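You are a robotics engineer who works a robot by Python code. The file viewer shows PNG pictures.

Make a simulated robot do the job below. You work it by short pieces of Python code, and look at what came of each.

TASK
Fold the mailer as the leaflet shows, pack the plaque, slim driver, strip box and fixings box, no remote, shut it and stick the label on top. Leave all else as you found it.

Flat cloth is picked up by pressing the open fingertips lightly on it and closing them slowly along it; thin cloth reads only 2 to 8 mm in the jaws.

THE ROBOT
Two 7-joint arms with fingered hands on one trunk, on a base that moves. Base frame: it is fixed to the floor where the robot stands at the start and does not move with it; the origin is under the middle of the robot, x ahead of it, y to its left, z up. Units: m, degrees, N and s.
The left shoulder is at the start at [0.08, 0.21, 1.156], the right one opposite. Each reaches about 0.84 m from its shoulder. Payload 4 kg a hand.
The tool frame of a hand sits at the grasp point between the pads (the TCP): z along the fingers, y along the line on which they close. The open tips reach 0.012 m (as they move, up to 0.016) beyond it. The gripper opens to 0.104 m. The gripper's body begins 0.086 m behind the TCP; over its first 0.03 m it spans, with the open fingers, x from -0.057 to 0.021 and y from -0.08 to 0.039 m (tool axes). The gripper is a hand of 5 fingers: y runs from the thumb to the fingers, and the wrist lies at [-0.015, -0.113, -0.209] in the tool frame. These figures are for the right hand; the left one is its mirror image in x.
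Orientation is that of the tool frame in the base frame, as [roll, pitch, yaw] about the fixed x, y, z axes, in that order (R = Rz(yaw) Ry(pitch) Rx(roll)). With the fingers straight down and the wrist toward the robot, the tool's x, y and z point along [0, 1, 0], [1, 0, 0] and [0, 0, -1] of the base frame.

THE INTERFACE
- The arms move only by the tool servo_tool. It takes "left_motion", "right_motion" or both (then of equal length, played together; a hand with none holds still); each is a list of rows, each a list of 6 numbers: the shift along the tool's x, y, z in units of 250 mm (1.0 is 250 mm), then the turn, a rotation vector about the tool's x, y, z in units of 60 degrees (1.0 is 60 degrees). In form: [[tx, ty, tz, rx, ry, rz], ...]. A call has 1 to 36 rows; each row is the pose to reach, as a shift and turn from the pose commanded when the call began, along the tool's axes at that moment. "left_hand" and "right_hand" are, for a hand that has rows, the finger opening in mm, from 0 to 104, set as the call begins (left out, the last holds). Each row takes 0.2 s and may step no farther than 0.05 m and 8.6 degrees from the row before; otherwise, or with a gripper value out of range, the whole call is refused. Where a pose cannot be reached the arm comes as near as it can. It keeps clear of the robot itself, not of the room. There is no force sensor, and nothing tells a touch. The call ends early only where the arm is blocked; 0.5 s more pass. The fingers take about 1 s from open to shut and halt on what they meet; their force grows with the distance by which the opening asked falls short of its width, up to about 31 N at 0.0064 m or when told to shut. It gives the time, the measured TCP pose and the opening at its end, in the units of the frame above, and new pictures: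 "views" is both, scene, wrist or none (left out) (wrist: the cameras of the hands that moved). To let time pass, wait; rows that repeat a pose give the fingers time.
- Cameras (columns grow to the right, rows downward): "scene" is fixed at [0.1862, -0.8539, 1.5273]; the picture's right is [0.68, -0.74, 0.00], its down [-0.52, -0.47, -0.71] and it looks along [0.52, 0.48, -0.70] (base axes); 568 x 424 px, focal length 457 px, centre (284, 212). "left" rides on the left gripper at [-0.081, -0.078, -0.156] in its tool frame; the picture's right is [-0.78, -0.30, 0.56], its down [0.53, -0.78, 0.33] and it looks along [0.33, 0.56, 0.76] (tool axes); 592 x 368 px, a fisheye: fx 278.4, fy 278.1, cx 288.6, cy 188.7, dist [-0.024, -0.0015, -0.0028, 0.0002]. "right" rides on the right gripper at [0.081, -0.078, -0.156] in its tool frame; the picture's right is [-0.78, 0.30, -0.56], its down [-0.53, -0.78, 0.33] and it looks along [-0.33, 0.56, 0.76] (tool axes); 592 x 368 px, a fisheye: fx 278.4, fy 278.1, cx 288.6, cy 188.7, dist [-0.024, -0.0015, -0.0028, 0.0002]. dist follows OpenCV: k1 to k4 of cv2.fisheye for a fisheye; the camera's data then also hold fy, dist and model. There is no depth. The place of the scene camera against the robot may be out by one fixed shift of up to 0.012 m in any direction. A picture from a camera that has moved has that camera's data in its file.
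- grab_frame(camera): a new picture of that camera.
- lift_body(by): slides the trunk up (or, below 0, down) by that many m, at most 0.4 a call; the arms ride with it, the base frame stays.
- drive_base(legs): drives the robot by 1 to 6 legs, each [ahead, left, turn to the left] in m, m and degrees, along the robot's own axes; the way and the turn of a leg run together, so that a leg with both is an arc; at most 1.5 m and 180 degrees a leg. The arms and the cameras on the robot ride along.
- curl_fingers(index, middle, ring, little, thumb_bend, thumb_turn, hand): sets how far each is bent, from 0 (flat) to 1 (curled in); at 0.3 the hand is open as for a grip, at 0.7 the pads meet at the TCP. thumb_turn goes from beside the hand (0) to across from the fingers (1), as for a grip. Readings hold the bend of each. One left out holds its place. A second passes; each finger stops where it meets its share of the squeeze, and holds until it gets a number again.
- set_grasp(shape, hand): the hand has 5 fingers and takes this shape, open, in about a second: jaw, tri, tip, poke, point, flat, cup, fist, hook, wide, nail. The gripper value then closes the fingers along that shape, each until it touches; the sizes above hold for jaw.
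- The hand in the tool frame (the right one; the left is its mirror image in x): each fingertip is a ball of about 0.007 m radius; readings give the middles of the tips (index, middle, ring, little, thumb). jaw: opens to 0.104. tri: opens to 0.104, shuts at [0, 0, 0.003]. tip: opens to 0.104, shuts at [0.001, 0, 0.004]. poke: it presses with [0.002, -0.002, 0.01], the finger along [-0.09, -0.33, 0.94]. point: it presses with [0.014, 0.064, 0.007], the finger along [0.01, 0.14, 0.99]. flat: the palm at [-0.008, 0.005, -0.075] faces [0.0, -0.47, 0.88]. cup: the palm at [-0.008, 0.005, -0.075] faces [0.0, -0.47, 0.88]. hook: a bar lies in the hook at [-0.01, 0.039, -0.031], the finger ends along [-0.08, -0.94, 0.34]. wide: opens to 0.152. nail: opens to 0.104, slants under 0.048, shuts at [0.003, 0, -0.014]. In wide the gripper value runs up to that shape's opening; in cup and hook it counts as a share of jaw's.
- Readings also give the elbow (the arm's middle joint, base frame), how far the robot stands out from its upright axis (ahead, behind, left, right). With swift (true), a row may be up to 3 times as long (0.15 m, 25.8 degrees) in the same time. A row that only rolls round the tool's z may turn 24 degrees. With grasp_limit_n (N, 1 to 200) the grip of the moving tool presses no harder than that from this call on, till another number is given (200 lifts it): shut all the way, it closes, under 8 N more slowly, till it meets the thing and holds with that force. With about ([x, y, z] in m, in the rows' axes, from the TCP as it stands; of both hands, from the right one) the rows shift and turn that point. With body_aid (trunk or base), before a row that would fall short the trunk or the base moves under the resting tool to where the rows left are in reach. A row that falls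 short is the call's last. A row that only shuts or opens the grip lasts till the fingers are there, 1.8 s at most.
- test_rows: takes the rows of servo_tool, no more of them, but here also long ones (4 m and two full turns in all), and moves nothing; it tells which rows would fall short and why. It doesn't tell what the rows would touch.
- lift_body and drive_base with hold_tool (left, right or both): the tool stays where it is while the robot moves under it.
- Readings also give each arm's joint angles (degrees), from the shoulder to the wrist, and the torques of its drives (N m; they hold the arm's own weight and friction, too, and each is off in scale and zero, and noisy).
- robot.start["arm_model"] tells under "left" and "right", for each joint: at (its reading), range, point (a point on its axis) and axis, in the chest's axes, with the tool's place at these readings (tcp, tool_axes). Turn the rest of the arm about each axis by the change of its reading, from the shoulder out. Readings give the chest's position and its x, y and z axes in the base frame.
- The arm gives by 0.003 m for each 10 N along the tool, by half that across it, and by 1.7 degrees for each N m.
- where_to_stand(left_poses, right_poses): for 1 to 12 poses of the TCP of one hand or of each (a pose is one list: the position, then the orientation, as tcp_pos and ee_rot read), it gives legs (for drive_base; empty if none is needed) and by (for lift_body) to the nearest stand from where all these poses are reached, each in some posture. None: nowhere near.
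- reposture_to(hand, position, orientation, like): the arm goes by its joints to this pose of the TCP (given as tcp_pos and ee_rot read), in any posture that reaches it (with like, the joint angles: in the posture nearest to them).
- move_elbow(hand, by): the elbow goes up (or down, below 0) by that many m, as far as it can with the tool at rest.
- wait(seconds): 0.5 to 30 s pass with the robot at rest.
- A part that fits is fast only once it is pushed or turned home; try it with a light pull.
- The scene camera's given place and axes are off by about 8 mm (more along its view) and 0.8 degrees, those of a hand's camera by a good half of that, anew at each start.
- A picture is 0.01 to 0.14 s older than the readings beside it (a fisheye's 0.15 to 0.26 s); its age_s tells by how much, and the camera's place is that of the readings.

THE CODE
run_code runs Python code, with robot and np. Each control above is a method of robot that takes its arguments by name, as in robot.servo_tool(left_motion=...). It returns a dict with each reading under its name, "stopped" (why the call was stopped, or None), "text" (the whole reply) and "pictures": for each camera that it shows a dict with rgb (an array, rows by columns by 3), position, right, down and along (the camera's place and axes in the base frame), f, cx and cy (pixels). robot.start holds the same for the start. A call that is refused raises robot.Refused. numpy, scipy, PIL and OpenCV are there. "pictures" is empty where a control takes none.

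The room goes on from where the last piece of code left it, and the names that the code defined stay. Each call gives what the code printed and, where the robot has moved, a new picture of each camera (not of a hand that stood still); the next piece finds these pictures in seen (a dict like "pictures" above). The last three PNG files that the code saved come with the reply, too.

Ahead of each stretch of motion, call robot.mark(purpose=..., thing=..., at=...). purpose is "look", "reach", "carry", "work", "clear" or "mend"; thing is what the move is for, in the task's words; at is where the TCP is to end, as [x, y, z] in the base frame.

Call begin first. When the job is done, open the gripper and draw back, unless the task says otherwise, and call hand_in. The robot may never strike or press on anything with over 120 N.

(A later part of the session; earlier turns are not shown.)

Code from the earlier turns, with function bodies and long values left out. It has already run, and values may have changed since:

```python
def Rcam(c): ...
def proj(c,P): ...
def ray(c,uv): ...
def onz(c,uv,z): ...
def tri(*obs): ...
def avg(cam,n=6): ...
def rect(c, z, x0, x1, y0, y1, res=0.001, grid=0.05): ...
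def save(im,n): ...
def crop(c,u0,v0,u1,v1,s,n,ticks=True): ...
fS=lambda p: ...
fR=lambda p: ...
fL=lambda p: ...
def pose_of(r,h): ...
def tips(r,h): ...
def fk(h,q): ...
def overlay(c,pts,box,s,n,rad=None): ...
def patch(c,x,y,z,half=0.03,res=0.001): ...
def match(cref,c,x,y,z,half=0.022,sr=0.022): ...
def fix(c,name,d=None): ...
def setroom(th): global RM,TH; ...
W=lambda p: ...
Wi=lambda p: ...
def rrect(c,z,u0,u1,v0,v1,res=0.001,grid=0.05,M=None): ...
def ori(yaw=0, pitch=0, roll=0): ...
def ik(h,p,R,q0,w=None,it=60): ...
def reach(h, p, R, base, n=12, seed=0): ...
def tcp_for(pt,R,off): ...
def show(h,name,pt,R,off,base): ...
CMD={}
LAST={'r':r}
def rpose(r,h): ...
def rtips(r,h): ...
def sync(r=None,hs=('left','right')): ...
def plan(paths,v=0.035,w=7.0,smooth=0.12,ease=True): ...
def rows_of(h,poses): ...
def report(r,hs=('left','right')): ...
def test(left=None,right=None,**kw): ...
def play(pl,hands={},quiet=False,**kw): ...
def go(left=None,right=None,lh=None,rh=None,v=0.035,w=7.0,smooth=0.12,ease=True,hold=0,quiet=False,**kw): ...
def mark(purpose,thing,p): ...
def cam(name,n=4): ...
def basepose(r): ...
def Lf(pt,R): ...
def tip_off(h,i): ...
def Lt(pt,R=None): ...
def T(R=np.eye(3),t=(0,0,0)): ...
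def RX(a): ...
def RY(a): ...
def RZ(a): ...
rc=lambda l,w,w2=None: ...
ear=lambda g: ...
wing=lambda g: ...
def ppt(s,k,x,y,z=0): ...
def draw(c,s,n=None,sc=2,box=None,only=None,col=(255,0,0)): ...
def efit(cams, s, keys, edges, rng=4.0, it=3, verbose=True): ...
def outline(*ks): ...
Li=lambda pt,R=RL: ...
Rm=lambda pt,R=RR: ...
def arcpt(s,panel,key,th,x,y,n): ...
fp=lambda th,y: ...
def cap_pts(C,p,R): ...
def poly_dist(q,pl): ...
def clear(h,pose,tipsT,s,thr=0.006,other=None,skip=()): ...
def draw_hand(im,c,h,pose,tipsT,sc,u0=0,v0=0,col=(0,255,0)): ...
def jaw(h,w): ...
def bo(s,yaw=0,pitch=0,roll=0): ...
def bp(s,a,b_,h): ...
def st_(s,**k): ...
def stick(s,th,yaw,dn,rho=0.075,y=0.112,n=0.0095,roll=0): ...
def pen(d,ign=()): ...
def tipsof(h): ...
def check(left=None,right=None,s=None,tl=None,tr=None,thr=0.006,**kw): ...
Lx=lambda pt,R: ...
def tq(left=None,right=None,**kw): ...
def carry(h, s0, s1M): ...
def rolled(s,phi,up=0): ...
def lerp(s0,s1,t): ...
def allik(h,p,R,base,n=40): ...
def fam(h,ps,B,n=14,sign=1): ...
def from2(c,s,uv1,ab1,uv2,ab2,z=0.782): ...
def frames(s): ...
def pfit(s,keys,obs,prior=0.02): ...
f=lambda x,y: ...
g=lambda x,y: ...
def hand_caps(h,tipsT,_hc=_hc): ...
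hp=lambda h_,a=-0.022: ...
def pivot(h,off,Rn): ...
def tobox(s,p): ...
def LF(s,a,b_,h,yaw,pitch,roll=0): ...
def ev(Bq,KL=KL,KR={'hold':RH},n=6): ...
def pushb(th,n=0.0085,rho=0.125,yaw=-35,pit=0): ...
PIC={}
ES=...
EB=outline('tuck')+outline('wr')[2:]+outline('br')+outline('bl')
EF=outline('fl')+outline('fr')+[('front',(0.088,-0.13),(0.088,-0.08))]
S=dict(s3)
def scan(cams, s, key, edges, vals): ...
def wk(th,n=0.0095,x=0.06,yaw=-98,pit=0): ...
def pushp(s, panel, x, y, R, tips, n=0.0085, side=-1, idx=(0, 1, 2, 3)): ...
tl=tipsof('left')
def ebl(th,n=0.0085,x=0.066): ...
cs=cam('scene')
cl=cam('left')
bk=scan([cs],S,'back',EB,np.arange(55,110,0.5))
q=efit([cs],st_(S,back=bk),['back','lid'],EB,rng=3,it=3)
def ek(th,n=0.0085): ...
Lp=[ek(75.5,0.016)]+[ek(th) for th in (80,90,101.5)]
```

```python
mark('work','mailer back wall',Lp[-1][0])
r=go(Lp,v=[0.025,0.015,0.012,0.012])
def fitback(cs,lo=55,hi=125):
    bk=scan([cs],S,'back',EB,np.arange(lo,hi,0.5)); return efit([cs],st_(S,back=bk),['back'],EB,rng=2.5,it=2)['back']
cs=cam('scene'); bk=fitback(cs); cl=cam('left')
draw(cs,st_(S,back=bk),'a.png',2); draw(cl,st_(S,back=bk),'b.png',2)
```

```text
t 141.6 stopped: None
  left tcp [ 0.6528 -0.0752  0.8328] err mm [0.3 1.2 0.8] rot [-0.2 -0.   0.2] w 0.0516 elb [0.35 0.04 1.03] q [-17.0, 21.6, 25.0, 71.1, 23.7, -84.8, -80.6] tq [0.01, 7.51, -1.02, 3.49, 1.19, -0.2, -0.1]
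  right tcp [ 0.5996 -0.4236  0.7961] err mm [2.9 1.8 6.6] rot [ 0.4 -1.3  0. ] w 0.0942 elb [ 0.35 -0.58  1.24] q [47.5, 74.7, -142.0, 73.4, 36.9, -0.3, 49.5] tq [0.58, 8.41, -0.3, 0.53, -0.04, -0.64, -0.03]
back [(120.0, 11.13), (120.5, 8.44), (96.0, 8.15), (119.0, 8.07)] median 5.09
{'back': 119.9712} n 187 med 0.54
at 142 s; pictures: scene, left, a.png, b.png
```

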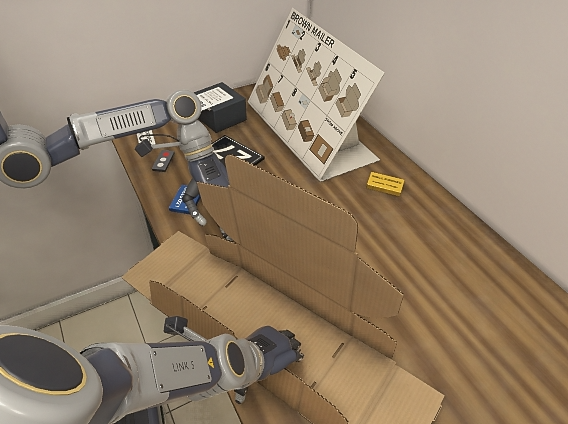

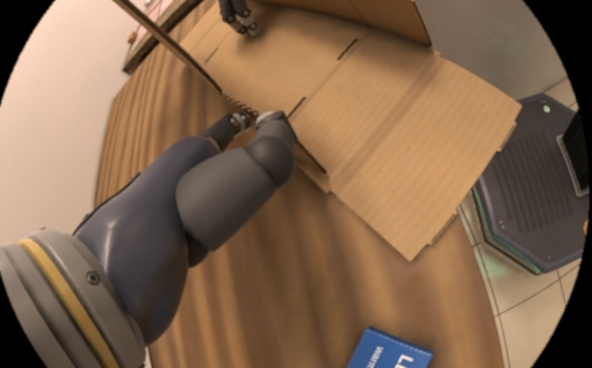

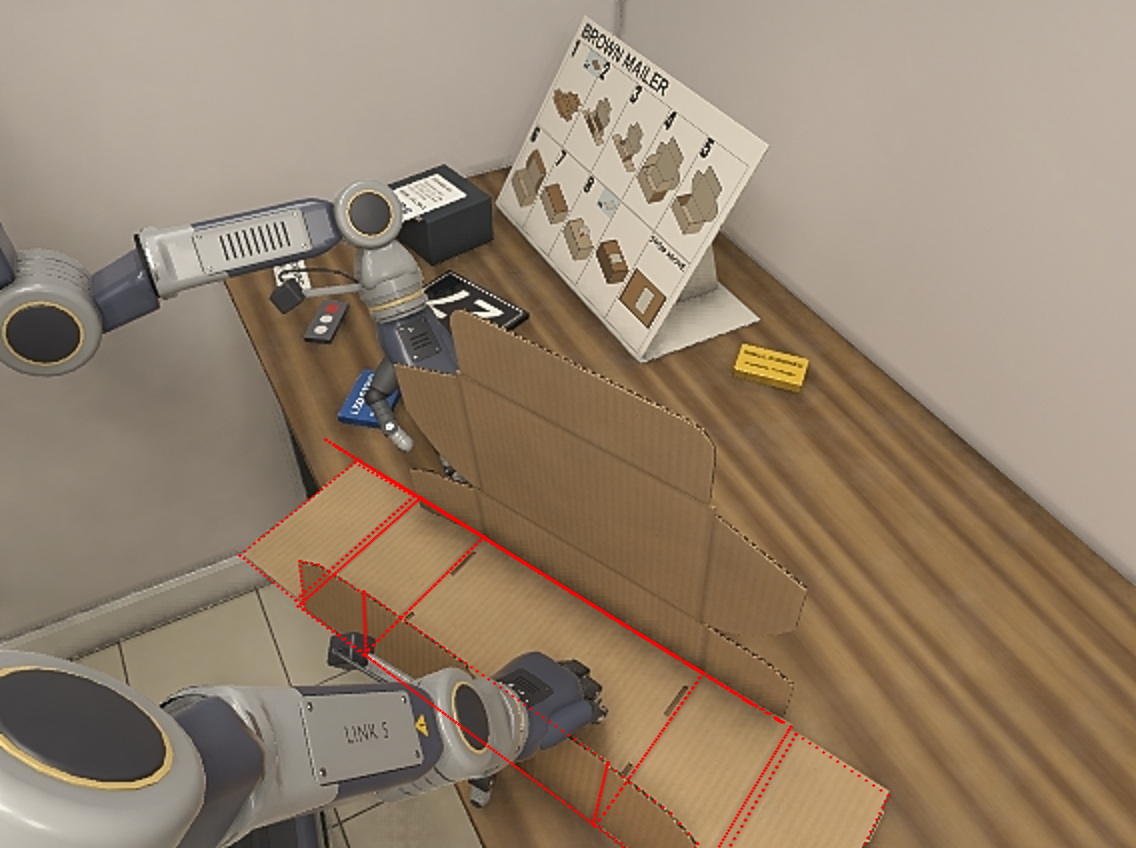

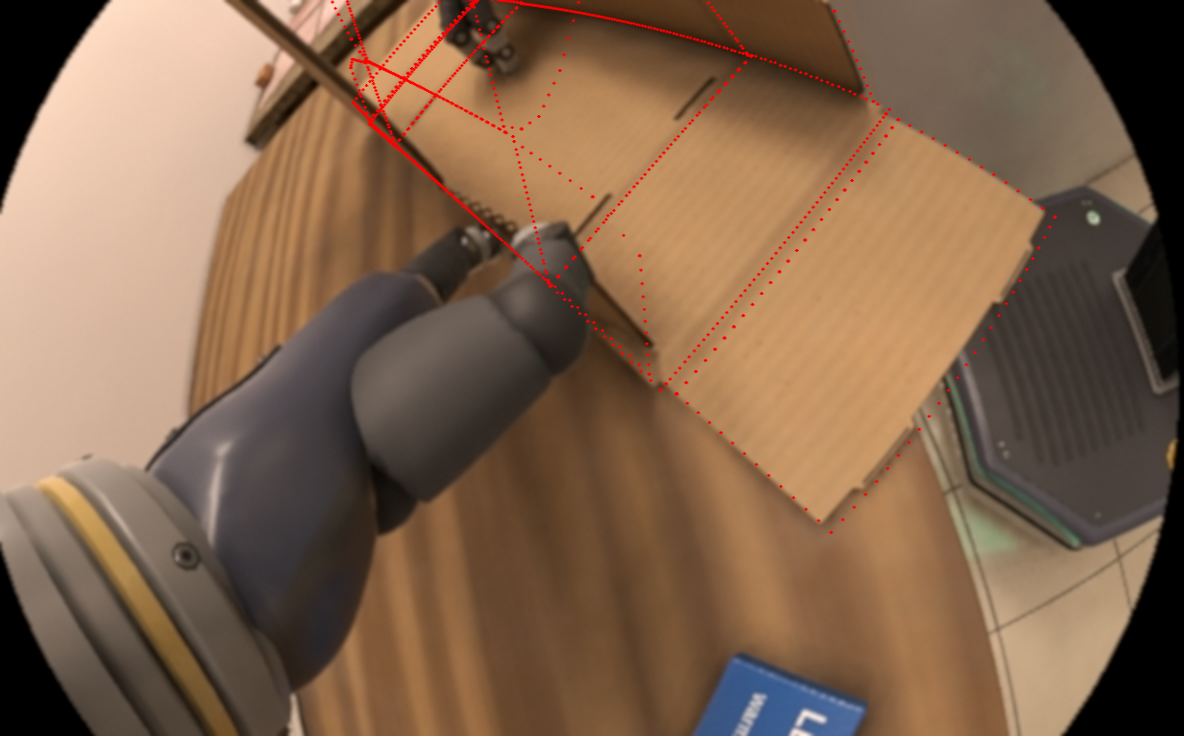

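```python
sk=lambda th,n=0.0085: stick(S,th,-108,30,0.070,0.118,n,0)
print(clear('left',sk(102),tl,st_(S,back=102),0.012))
Lp=[lerp(CMD['left'],sk(97),0.6) if False else stick(S,97,-108,31,0.069,0.135,0.0085,0),sk(99),sk(103)]
print(tq(Lp)[1])
mark('work','mailer back wall',Lp[-1][0])
r=go(Lp,v=0.014)
cs=cam('scene'); bk=fitback(cs,80,112); cl=cam('left')
draw(cs,st_(S,back=bk),'a.png',2); draw(cl,st_(S,back=bk),'b.png',2)
```

```text
{'t0-back': -1, 'f0-bl': 12, 't0-bl': 4, 'tt-bl': 8, 't0-lid': 9, 't0-wl': 11, 'tt-wl': 9}
every row is in reach
t 143.1 stopped: None
  left tcp [ 0.6687 -0.114   0.8301] err mm [0.6 0.5 0.1] rot [0.2 0.1 0.5] w 0.0508 elb [0.37 0.03 1.03] q [-19.0, 25.6, 23.9, 64.9, 23.9, -80.2, -78.4] tq [-0.54, 7.9, -1.09, 3.88, 1.1, -0.16, -0.07]
  right tcp [ 0.6006 -0.4252  0.7955] err mm [3.8 0.3 6. ] rot [ 0.2 -1.1 -0.2] w 0.0933 elb [ 0.35 -0.58  1.25] q [47.6, 74.7, -142.0, 73.4, 36.9, -0.4, 49.5] tq [0.15, 7.99, -0.02, 0.79, -0.03, -0.42, 0.02]
back [(100.0, 7.9), (100.5, 7.02), (99.5, 6.6), (98.5, 6.45)] median 4.99
{'back': 100.1285} n 162 med 0.75
at 143 s; pictures: scene, left, a.png, b.png
```

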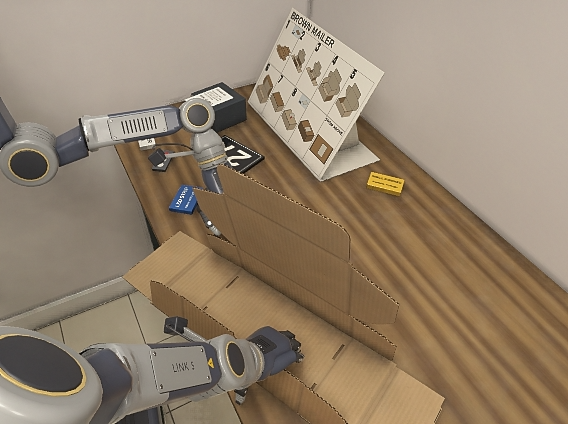

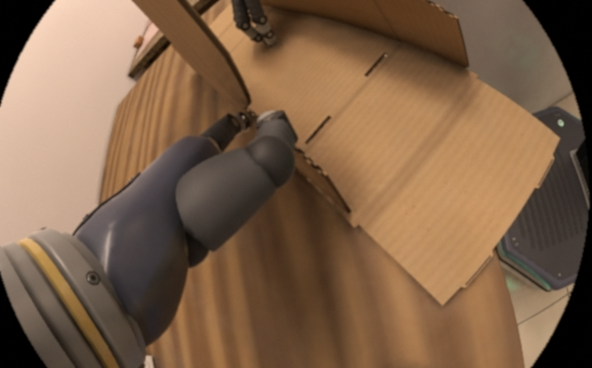

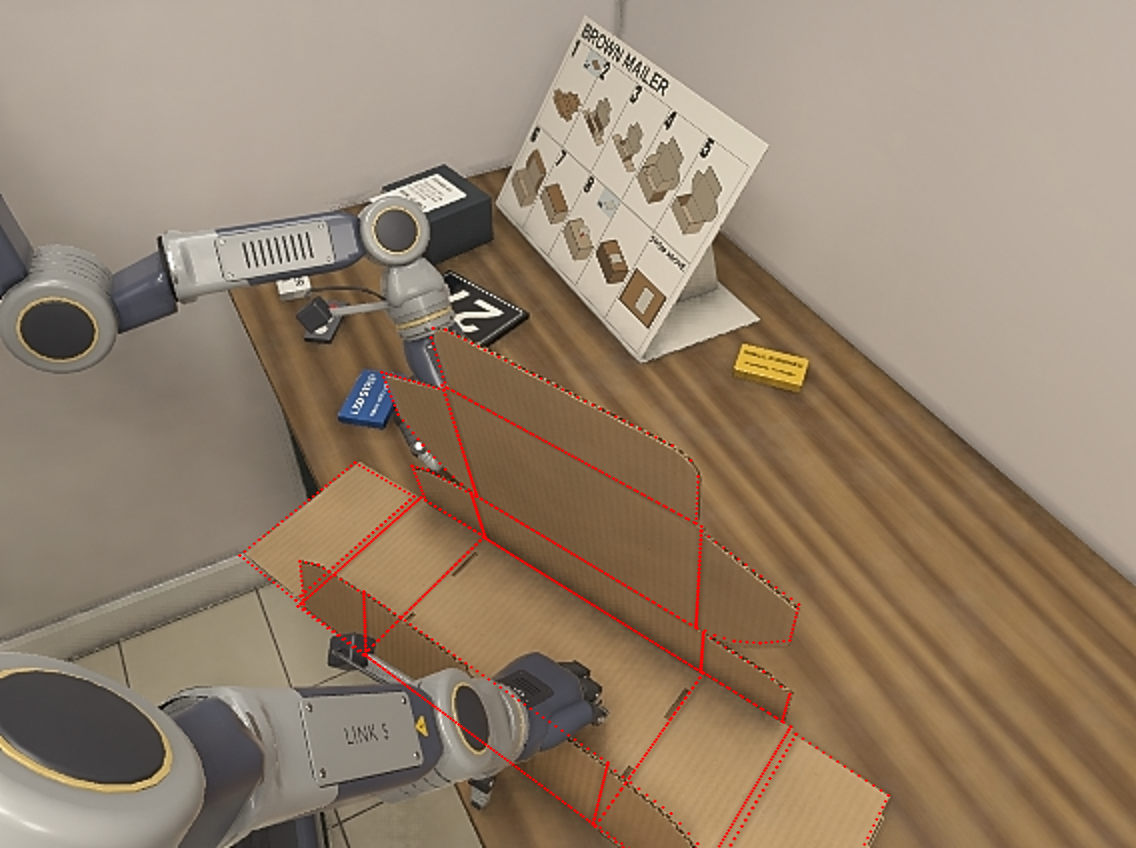

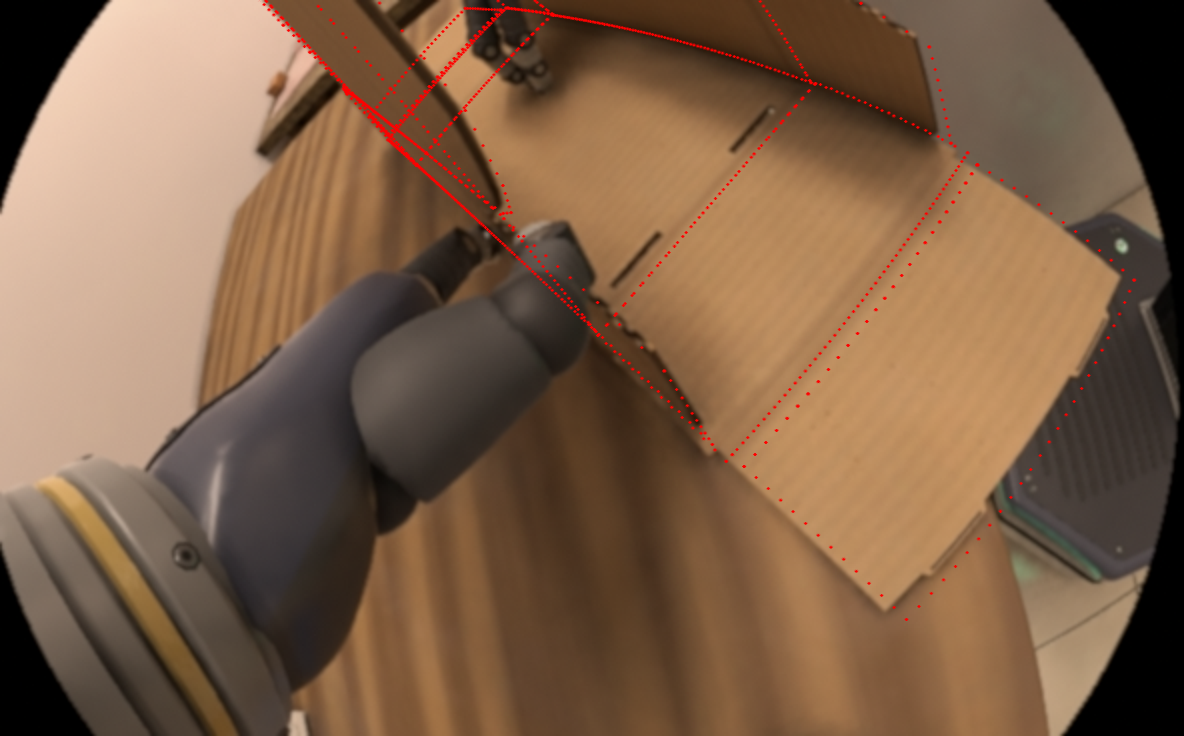

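```python
S.update(back=88)
Lp=[stick(S,86,-108,31,0.069,0.13,0.012,0),stick(S,84,-108,35,0.058,0.175,0.018,0),ebl(0,0.018)]
check(Lp[1:],None,st_(S,back=84))
mark('reach','mailer back-left ear',Lp[-1][0])
r=go(Lp,v=[0.014,0.03,0.03])
cs=cam('scene'); bk=fitback(cs,70,112); cl=cam('left'); cr=cam('right')
ES2=ES+[('ir',(0,-0.084),(0.087,-0.081))]
q=efit([cs],st_(S,back=bk),['u','v','yaw','back','front'],EB+EF+ES2,rng=3,it=3)
draw(cs,q,'a.png',2); draw(cl,q,'b.png',2)
```

```text
left 4 {'t0-back': (-3, 0), 't1-back': (3, 0), 'f0-bl': (-7, 0), 't0-bl': (-8, 0), 't1-bl': (6, 0), 'palm-wl': (1, 0), 'f0-wl': (5, 0)}
4 rows: every row is in reach
left fingertips at the last pose, as now bent (base frame): [[0.582, -0.337, 0.803], [0.601, -0.351, 0.796], [0.624, -0.349, 0.802], [0.649, -0.329, 0.814], [0.564, -0.286, 0.838]]
t 144.8 stopped: None
  left tcp [ 0.6579 -0.0294  0.7962] err mm [0.2 1.  0.9] rot [-0.   0.1 -0.1] w 0.0506 elb [0.36 0.04 1.03] q [-12.8, 22.5, 25.2, 64.5, 17.6, -82.4, -85.8] tq [0.16, 7.16, -0.92, 3.99, 0.81, -0.08, -0.04]
  right tcp [ 0.5992 -0.4251  0.7958] err mm [2.4 0.3 6.3] rot [ 0.2 -1.3 -0.2] w 0.0944 elb [ 0.35 -0.58  1.25] q [47.7, 74.5, -141.9, 73.3, 36.8, -0.4, 49.4] tq [-0.38, 7.82, 0.48, 0.68, -0.04, -0.32, -0.03]
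back [(75.5, 11.05), (75.0, 10.61), (76.0, 10.46), (76.5, 10.17)] median 4.26
{'back': 75.8535} n 183 med 0.75
{'u': 0.6477, 'v': -0.3538, 'yaw': 24.8235, 'back': 75.904, 'front': 99.2117} n 376 med 0.5
at 145 s; pictures: scene, left, a.png, b.png
```

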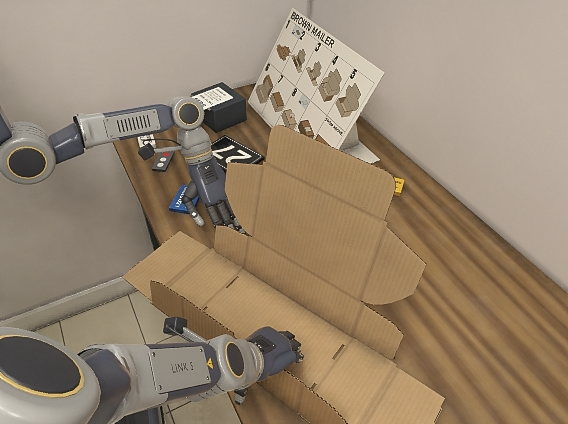

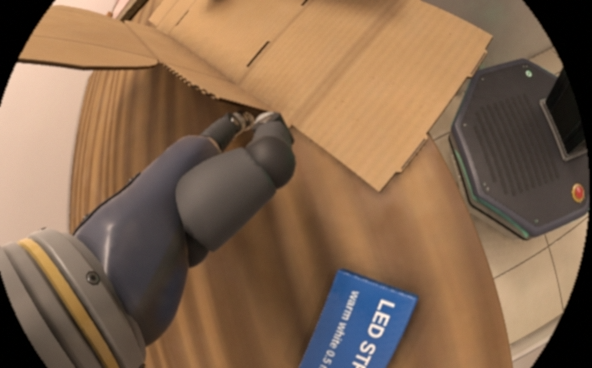

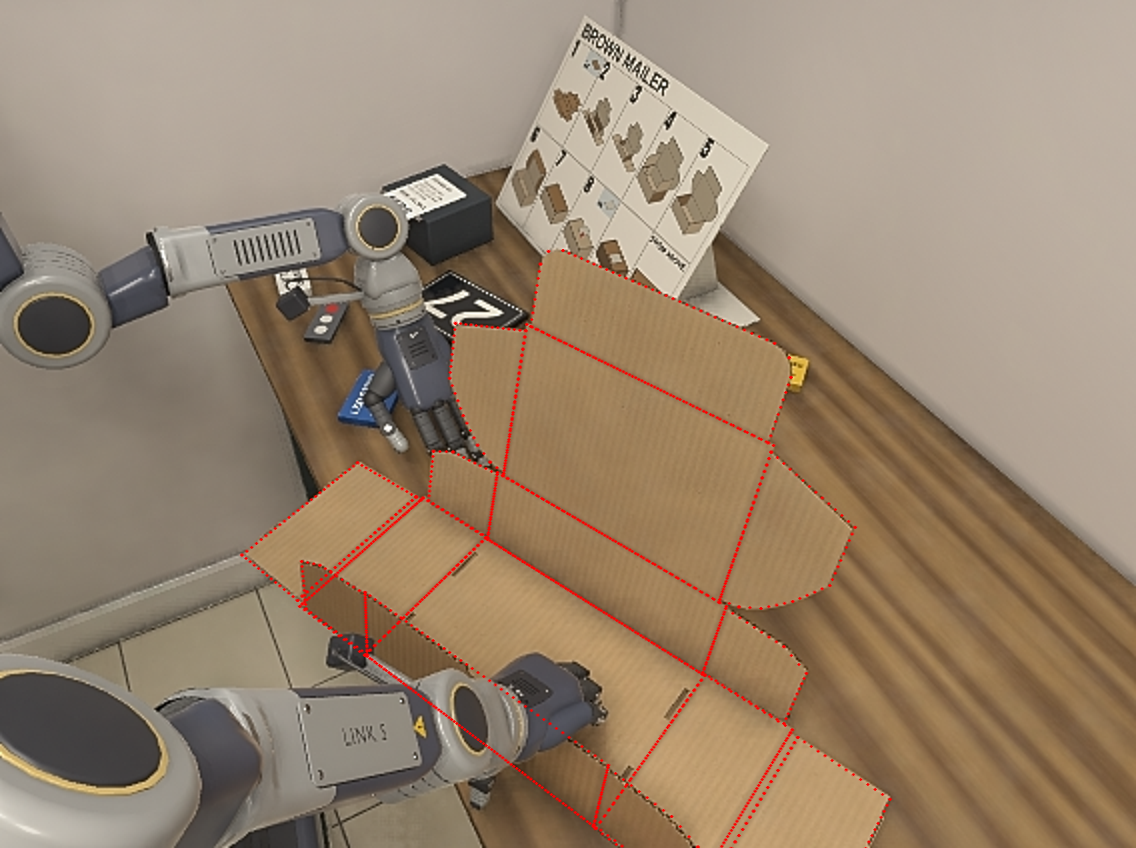

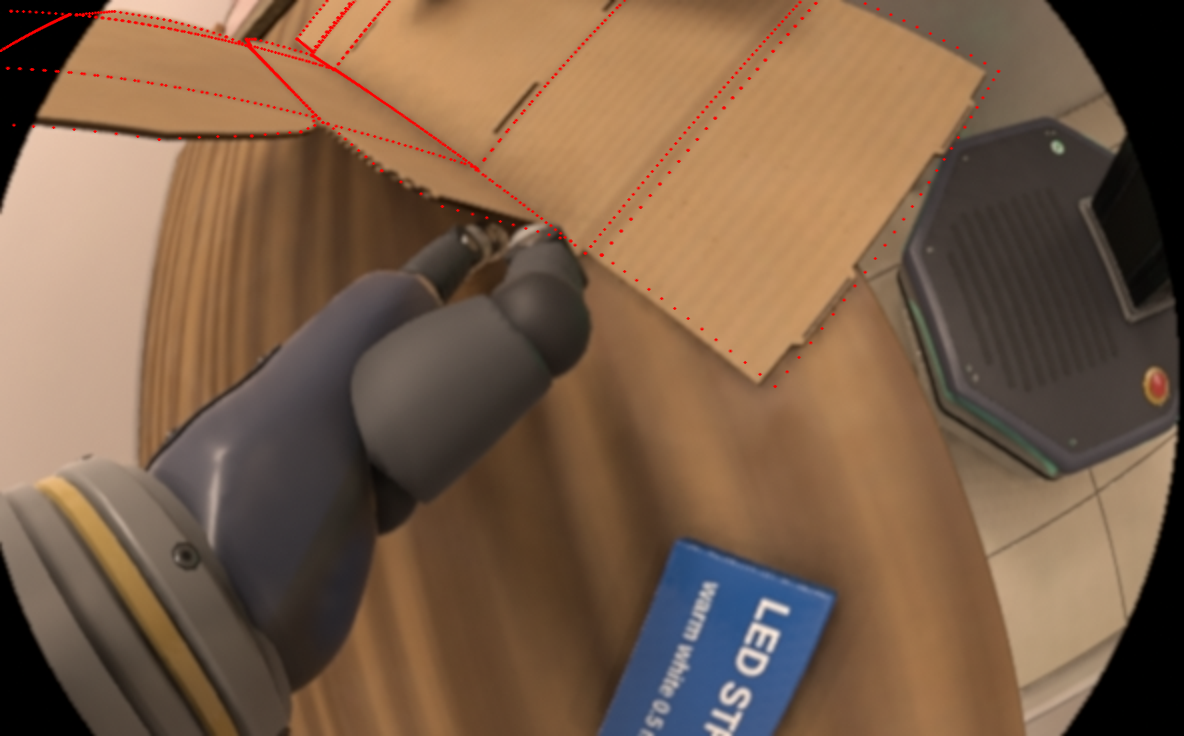

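```python
S.update(u=q['u'],v=q['v'],yaw=q['yaw'],back=75.8,front=99.2)
sk=lambda th,n=0.0085: stick(S,th,-108,np.interp(th,[76,130],[27,33]),0.073,0.115,n,np.interp(th,[76,130],[-5,-15]))
for th in (76,90,105,120,130): print(th,clear('left',sk(th),tl,st_(S,back=th),0.010), clear('right',rpose(LAST['r'],'right'),tipsof('right'),st_(S,back=th),0.03).keys())
Lp=[stick(S,73,-108,32,0.064,0.175,0.016,0),sk(76,0.013)]+[sk(th) for th in (88,102,116,131)]
check(Lp[:2],None,S); print(tq(Lp)[1])
```

```text
76 {'f0-back': 10, 't0-back': 0, 'f0-bl': 8, 't0-bl': 3, 'tt-bl': 7, 't0-lid': 4, 'palm-wl': 9, 'f0-wl': 4, 't0-wl': 5, 'tt-wl': 9} dict_keys(['t0-floor', 't1-floor', 't2-floor', 't3-floor', 'palm-front', 'f0-front', 'f1-front', 'f2-front', 'f3-front', 'thumb-front', 't0-table', 't1-table', 't2-table', 't3-table', 'tt-table'])
90 {'t0-back': -1, 't0-bl': 5, 't0-lid': 6, 'f0-wl': 10, 't0-wl': 8, 'tt-wl': 3} dict_keys(['t0-floor', 't1-floor', 't2-floor', 't3-floor', 'palm-front', 'f0-front', 'f1-front', 'f2-front', 'f3-front', 'thumb-front', 't0-table', 't1-table', 't2-table', 't3-table', 'tt-table'])
105 {'t0-back': -1, 't0-bl': 7, 't0-lid': 8, 'tt-wl': 5} dict_keys(['t0-floor', 't1-floor', 't2-floor', 't3-floor', 'palm-front', 'f0-front', 'f1-front', 'f2-front', 'f3-front', 'thumb-front', 't0-table', 't1-table', 't2-table', 't3-table', 'tt-table'])
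120 {'t0-back': -1, 't1-back': 7, 't0-bl': 8, 't0-lid': 8} dict_keys(['t0-floor', 't1-floor', 't2-floor', 't3-floor', 'palm-front', 'f0-front', 'f1-front', 'f2-front', 'f3-front', 'thumb-front', 't0-table', 't1-table', 't2-table', 't3-table', 'tt-table'])
130 {'t0-back': -1, 't1-back': 3, 't0-bl': 8, 't0-lid': 8} dict_keys(['t0-floor', 't1-floor', 't2-floor', 't3-floor', 'palm-front', 'f0-front', 'f1-front', 'f2-front', 'f3-front', 'thumb-front', 'palm-lid', 'wrist-tuck', 'link-tuck', 't0-table', 't1-table', 't2-table', 't3-table', 'tt-table'])
left 4 {'t0-bl': (5, 2), 't0-back': (4, 3), 'tt-bl': (5, 2)}
4 rows: every row is in reach
left fingertips at the last pose, as now bent (base frame): [[0.602, -0.42, 0.849], [0.621, -0.435, 0.842], [0.645, -0.432, 0.845], [0.671, -0.411, 0.849], [0.589, -0.363, 0.877]]
every row is in reach
at 145 s; pictures: scene
```

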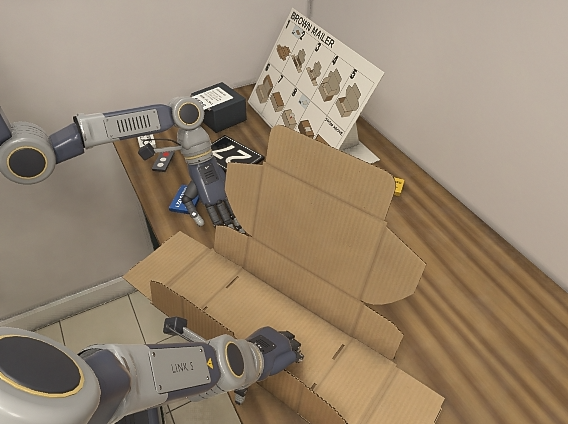

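```python
sk=lambda th,n=0.0085: stick(S,th,-108,np.interp(th,[76,130],[26,32]),0.0715,0.115,n,np.interp(th,[76,100,130],[-3,-3,-12]))
Lp=[stick(S,73,-108,32,0.064,0.175,0.016,0),sk(76,0.013)]+[sk(th) for th in (88,102,116,130)]
mark('work','mailer back wall',Lp[-1][0])
r=go(Lp,v=[0.03,0.03,0.02,0.02,0.02,0.015])
cs=cam('scene'); cl=cam('left'); cr=cam('right')
bk=scan([cs,cl],S,'back',outline('tuck')+outline('wr')[2:]+outline('wl')[2:],np.arange(121.5,140,0.5))
draw(cs,st_(S,back=bk),'a.png',2); draw(cl,st_(S,back=bk),'b.png',2); draw(cr,st_(S,back=bk),'c.png',2)
```

```text
t 147.1 stopped: None
  left tcp [ 0.6394 -0.1317  0.8215] err mm [1.3 0.7 0. ] rot [0.1 0.1 0.6] w 0.0525 elb [0.39 0.02 1.04] q [-19.4, 29.7, 24.4, 56.7, 23.0, -86.1, -73.0] tq [-2.2, 7.58, -1.4, 3.17, 1.35, -0.49, -0.15]
  right tcp [ 0.5992 -0.4255  0.7957] err mm [ 2.5 -0.1  6.2] rot [ 0.3 -1.3 -0.2] w 0.0943 elb [ 0.35 -0.58  1.25] q [47.8, 74.5, -141.9, 73.4, 36.8, -0.5, 49.3] tq [-0.66, 7.48, 0.71, 0.82, -0.03, -0.19, -0.02]
back [(125.5, 11.04), (125.0, 10.6), (126.0, 9.54), (121.5, 6.29)] median 4.57
at 147 s; pictures: scene, left, a.png, b.png, c.png
```

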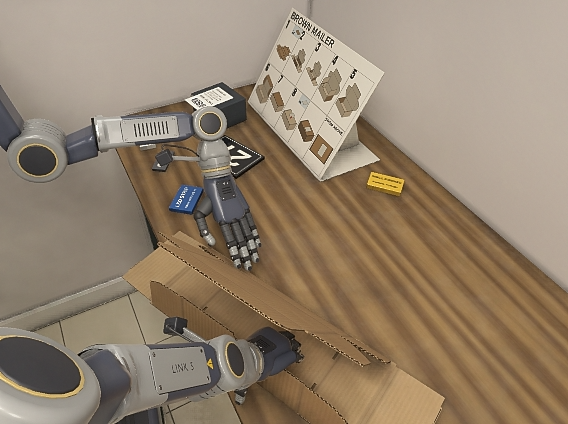

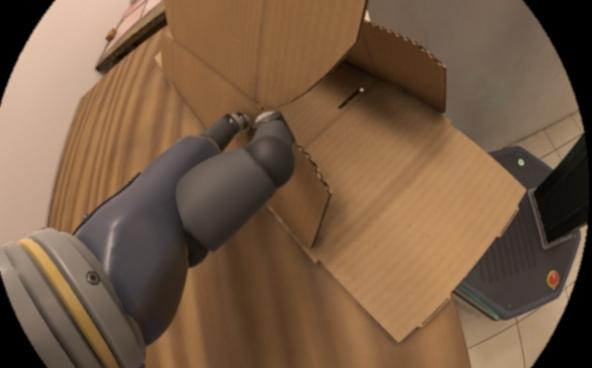

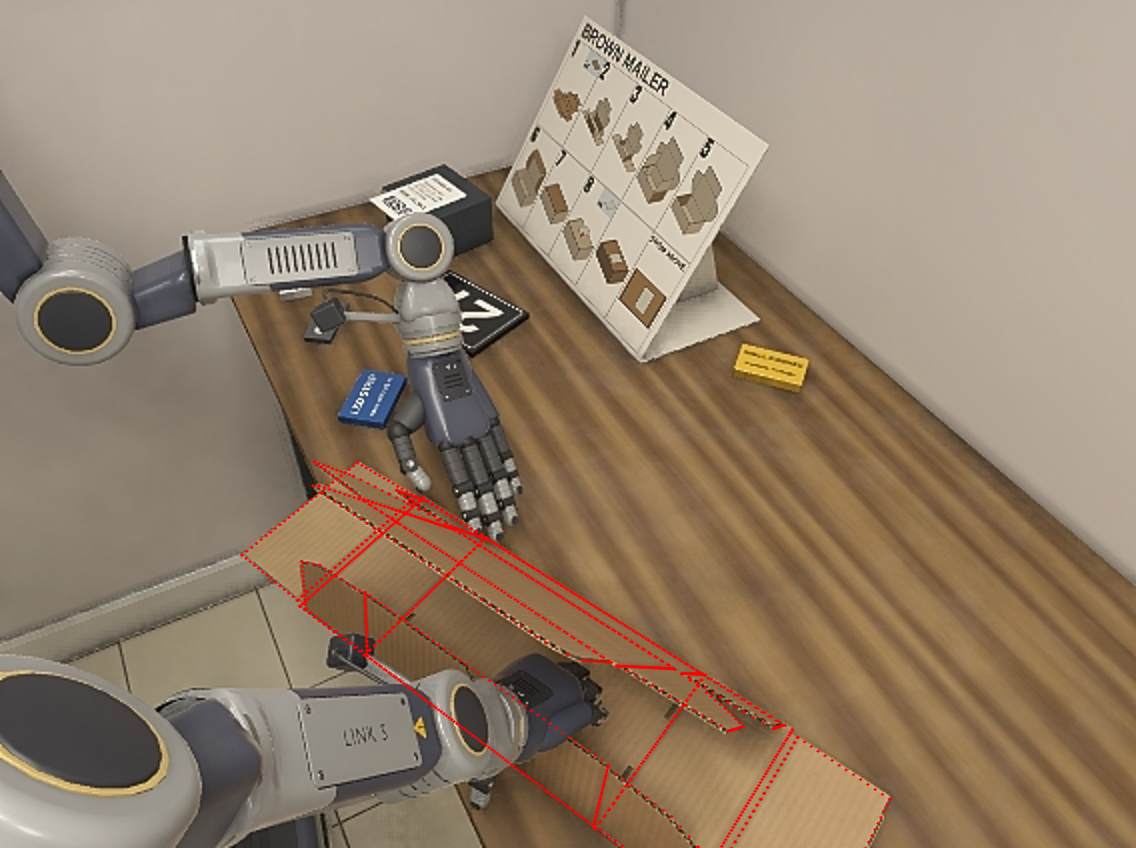

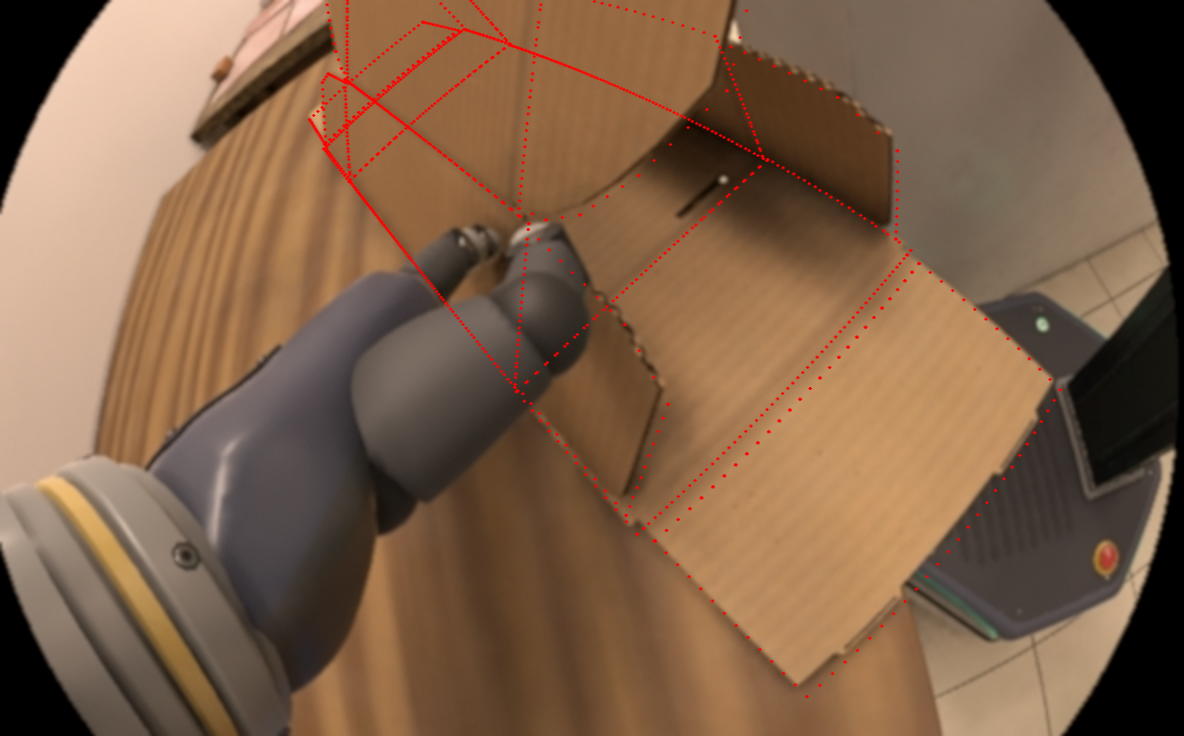

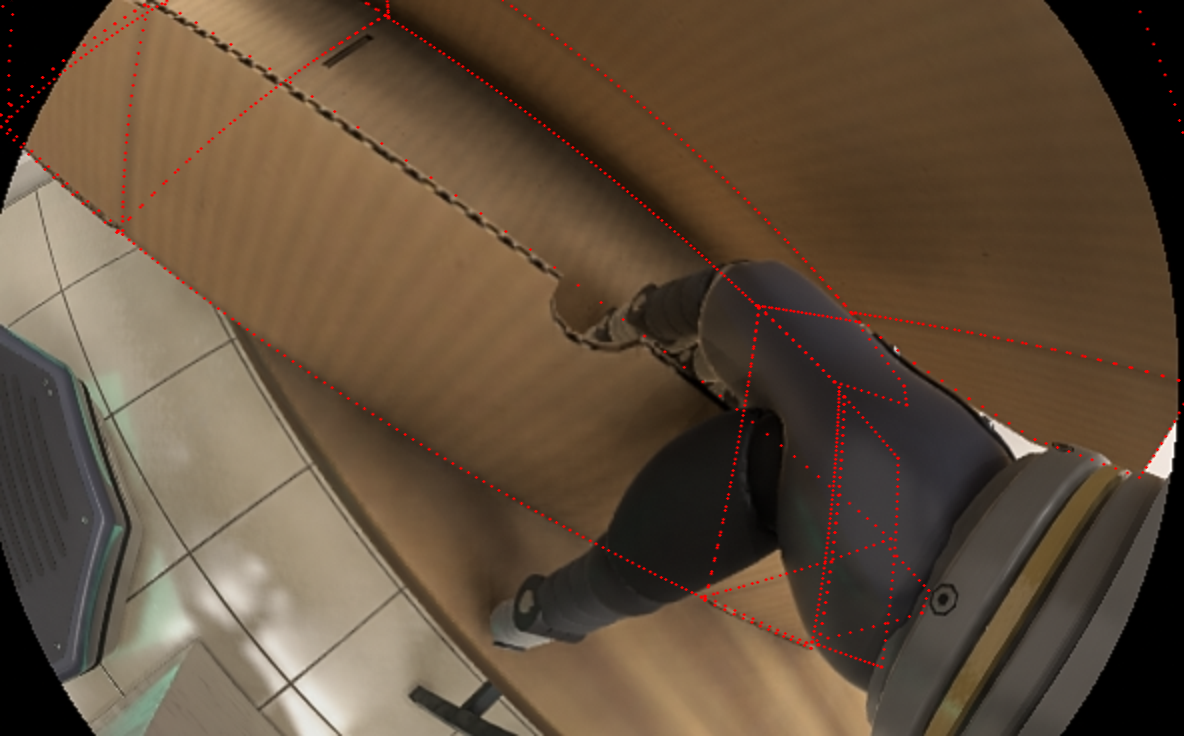

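```python
S.update(back=89)
Lp=[sk(132.2),sk(116),sk(100),stick(S,86,-108,29,0.069,0.125,0.011,-2),stick(S,84,-108,35,0.058,0.175,0.018,0),ebl(0,0.018)]
r=go(Lp[:1],v=0.003,quiet=True)
mark('reach','mailer back-left ear',Lp[-1][0])
r=go(Lp[1:],v=[0.015,0.015,0.014,0.03,0.03])
cs=cam('scene'); bk=fitback(cs,70,112); cl=cam('left')
draw(cs,st_(S,back=bk),'a.png',2)
```

```text
t 150.0 stopped: None
  left tcp [ 0.6609 -0.0314  0.7969] err mm [1.1 1.2 1.3] rot [0.1 0.1 0.2] w 0.0506 elb [0.37 0.04 1.03] q [-12.8, 23.2, 25.3, 64.1, 17.2, -82.7, -85.8] tq [0.12, 8.17, -1.0, 3.63, 0.69, 0.03, 0.01]
  right tcp [ 0.5987 -0.4252  0.7955] err mm [1.9 0.2 6. ] rot [ 0.1 -1.3 -0.2] w 0.0945 elb [ 0.35 -0.58  1.25] q [47.6, 74.7, -142.0, 73.4, 36.9, -0.4, 49.5] tq [-0.36, 8.31, 0.95, 0.6, -0.05, -0.21, -0.03]
back [(87.0, 12.83), (86.5, 12.18), (87.5, 10.72), (86.0, 10.09)] median 5.63
{'back': 86.8331} n 201 med 0.48
at 150 s; pictures: scene, left, a.png
```

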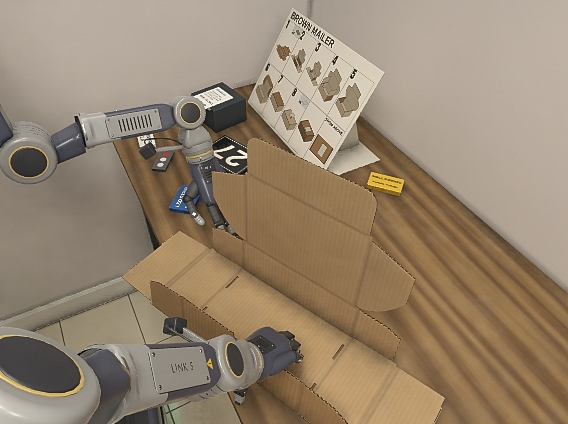

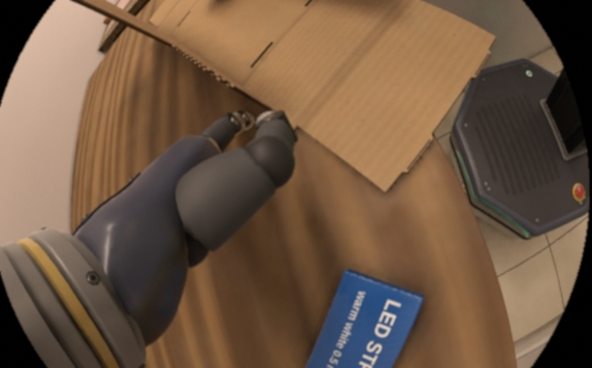

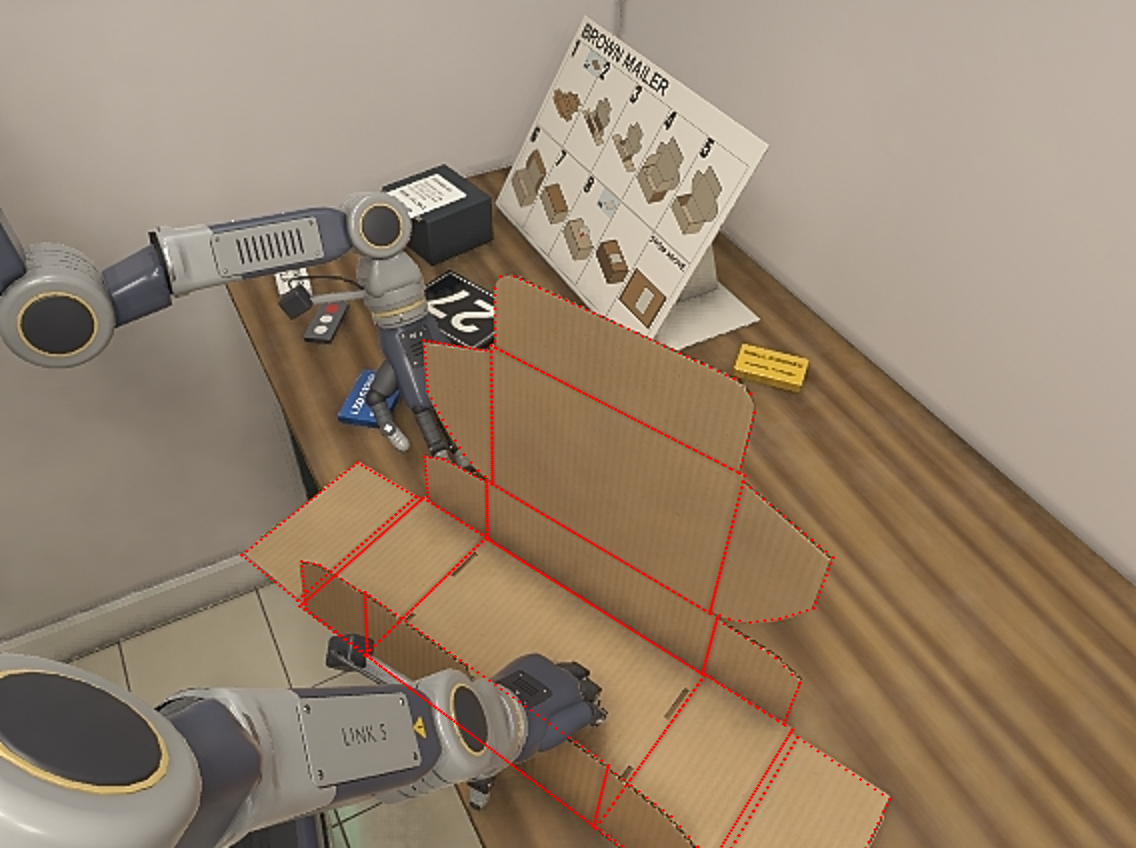

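```python
S.update(back=87)
def ebl(th,n=0.0085,x=0.066): 
    yaw=np.interp(th,[0,45,90,132],[-108,-104,-92,-70]); h=np.interp(th,[0,50,100,132],[0.022,0.024,0.048,0.056]); pit=np.interp(th,[0,60,132],[-10,-10,-18])
    return pushp(st_(S,bl=th),'bl',x,-h,bo(S,yaw,pit),tl,n)
for th in (0,30,60,90,110,120,132): print(th,clear('left',ebl(th),tl,st_(S,bl=th),0.012,other=('right',CMD['right'],tipsof('right'))))
Lp=[ebl(th) for th in (0,22,44,66,88,110,131)]
print(tq(Lp)[1])
```

```text
0 {'f0-bl': 5, 't0-bl': -1, 't1-table': 8}
30 {'t0-bl': -1, 't1-bl': 8, 't1-sl': 10, 't1-table': 12}
60 {'t0-bl': 0, 't1-bl': -1}
90 {'t0-bl': 9, 't1-bl': -1, 't2-bl': 5}
110 {'t1-bl': -1, 't2-bl': 1}
120 {'t1-bl': -1, 't2-bl': -1}
132 {'t1-bl': 2, 't2-bl': -1}
every row is in reach
at 150 s; pictures: scene
```

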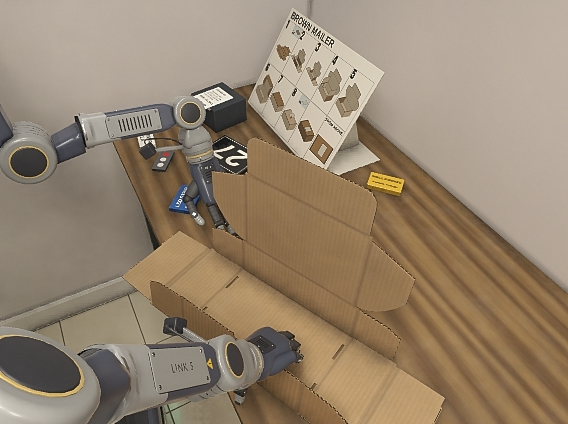

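```python
mark('work','mailer back-left ear',Lp[-1][0])
r=go(Lp,v=0.018)
cs=cam('scene'); cl=cam('left'); cr=cam('right')
bk=scan([cs],S,'back',outline('tuck')+outline('wr')[2:]+outline('br'),np.arange(70,105,0.5))
e=scan([cs,cl,cr],st_(S,back=bk),'bl',outline('bl'),np.arange(95,140,1.))
q=st_(S,back=bk,bl=e)
draw(cs,q,'a.png',3,box=(110,140,400,380)); draw(cl,q,'b.png',2); draw(cr,q,'c.png',2)
```

```text
t 153.4 stopped: None
  left tcp [ 0.5475 -0.2009  0.8499] err mm [-0.8 -0.6  0.3] rot [ 0.1 -0.2  0. ] w 0.0508 elb [0.31 0.04 1.01] q [-42.8, 15.5, 10.3, 83.8, -1.9, -80.0, -3.3] tq [0.61, 6.71, -0.69, 4.42, 0.11, 0.7, -0.1]
  right tcp [ 0.5984 -0.425   0.7948] err mm [1.6 0.4 5.3] rot [ 0.1 -1.3 -0.2] w 0.0945 elb [ 0.35 -0.58  1.25] q [47.6, 74.7, -142.0, 73.3, 37.0, -0.4, 49.5] tq [-0.52, 7.81, 0.8, 0.78, -0.04, -0.1, -0.03]
back [(83.0, 12.97), (83.5, 12.23), (82.5, 11.37), (82.0, 9.62)] median 5.09
bl [(130.0, 23.45), (131.0, 22.96), (128.0, 21.04), (129.0, 20.63)] median 14.89
at 153 s; pictures: scene, left, a.png, b.png, c.png
```

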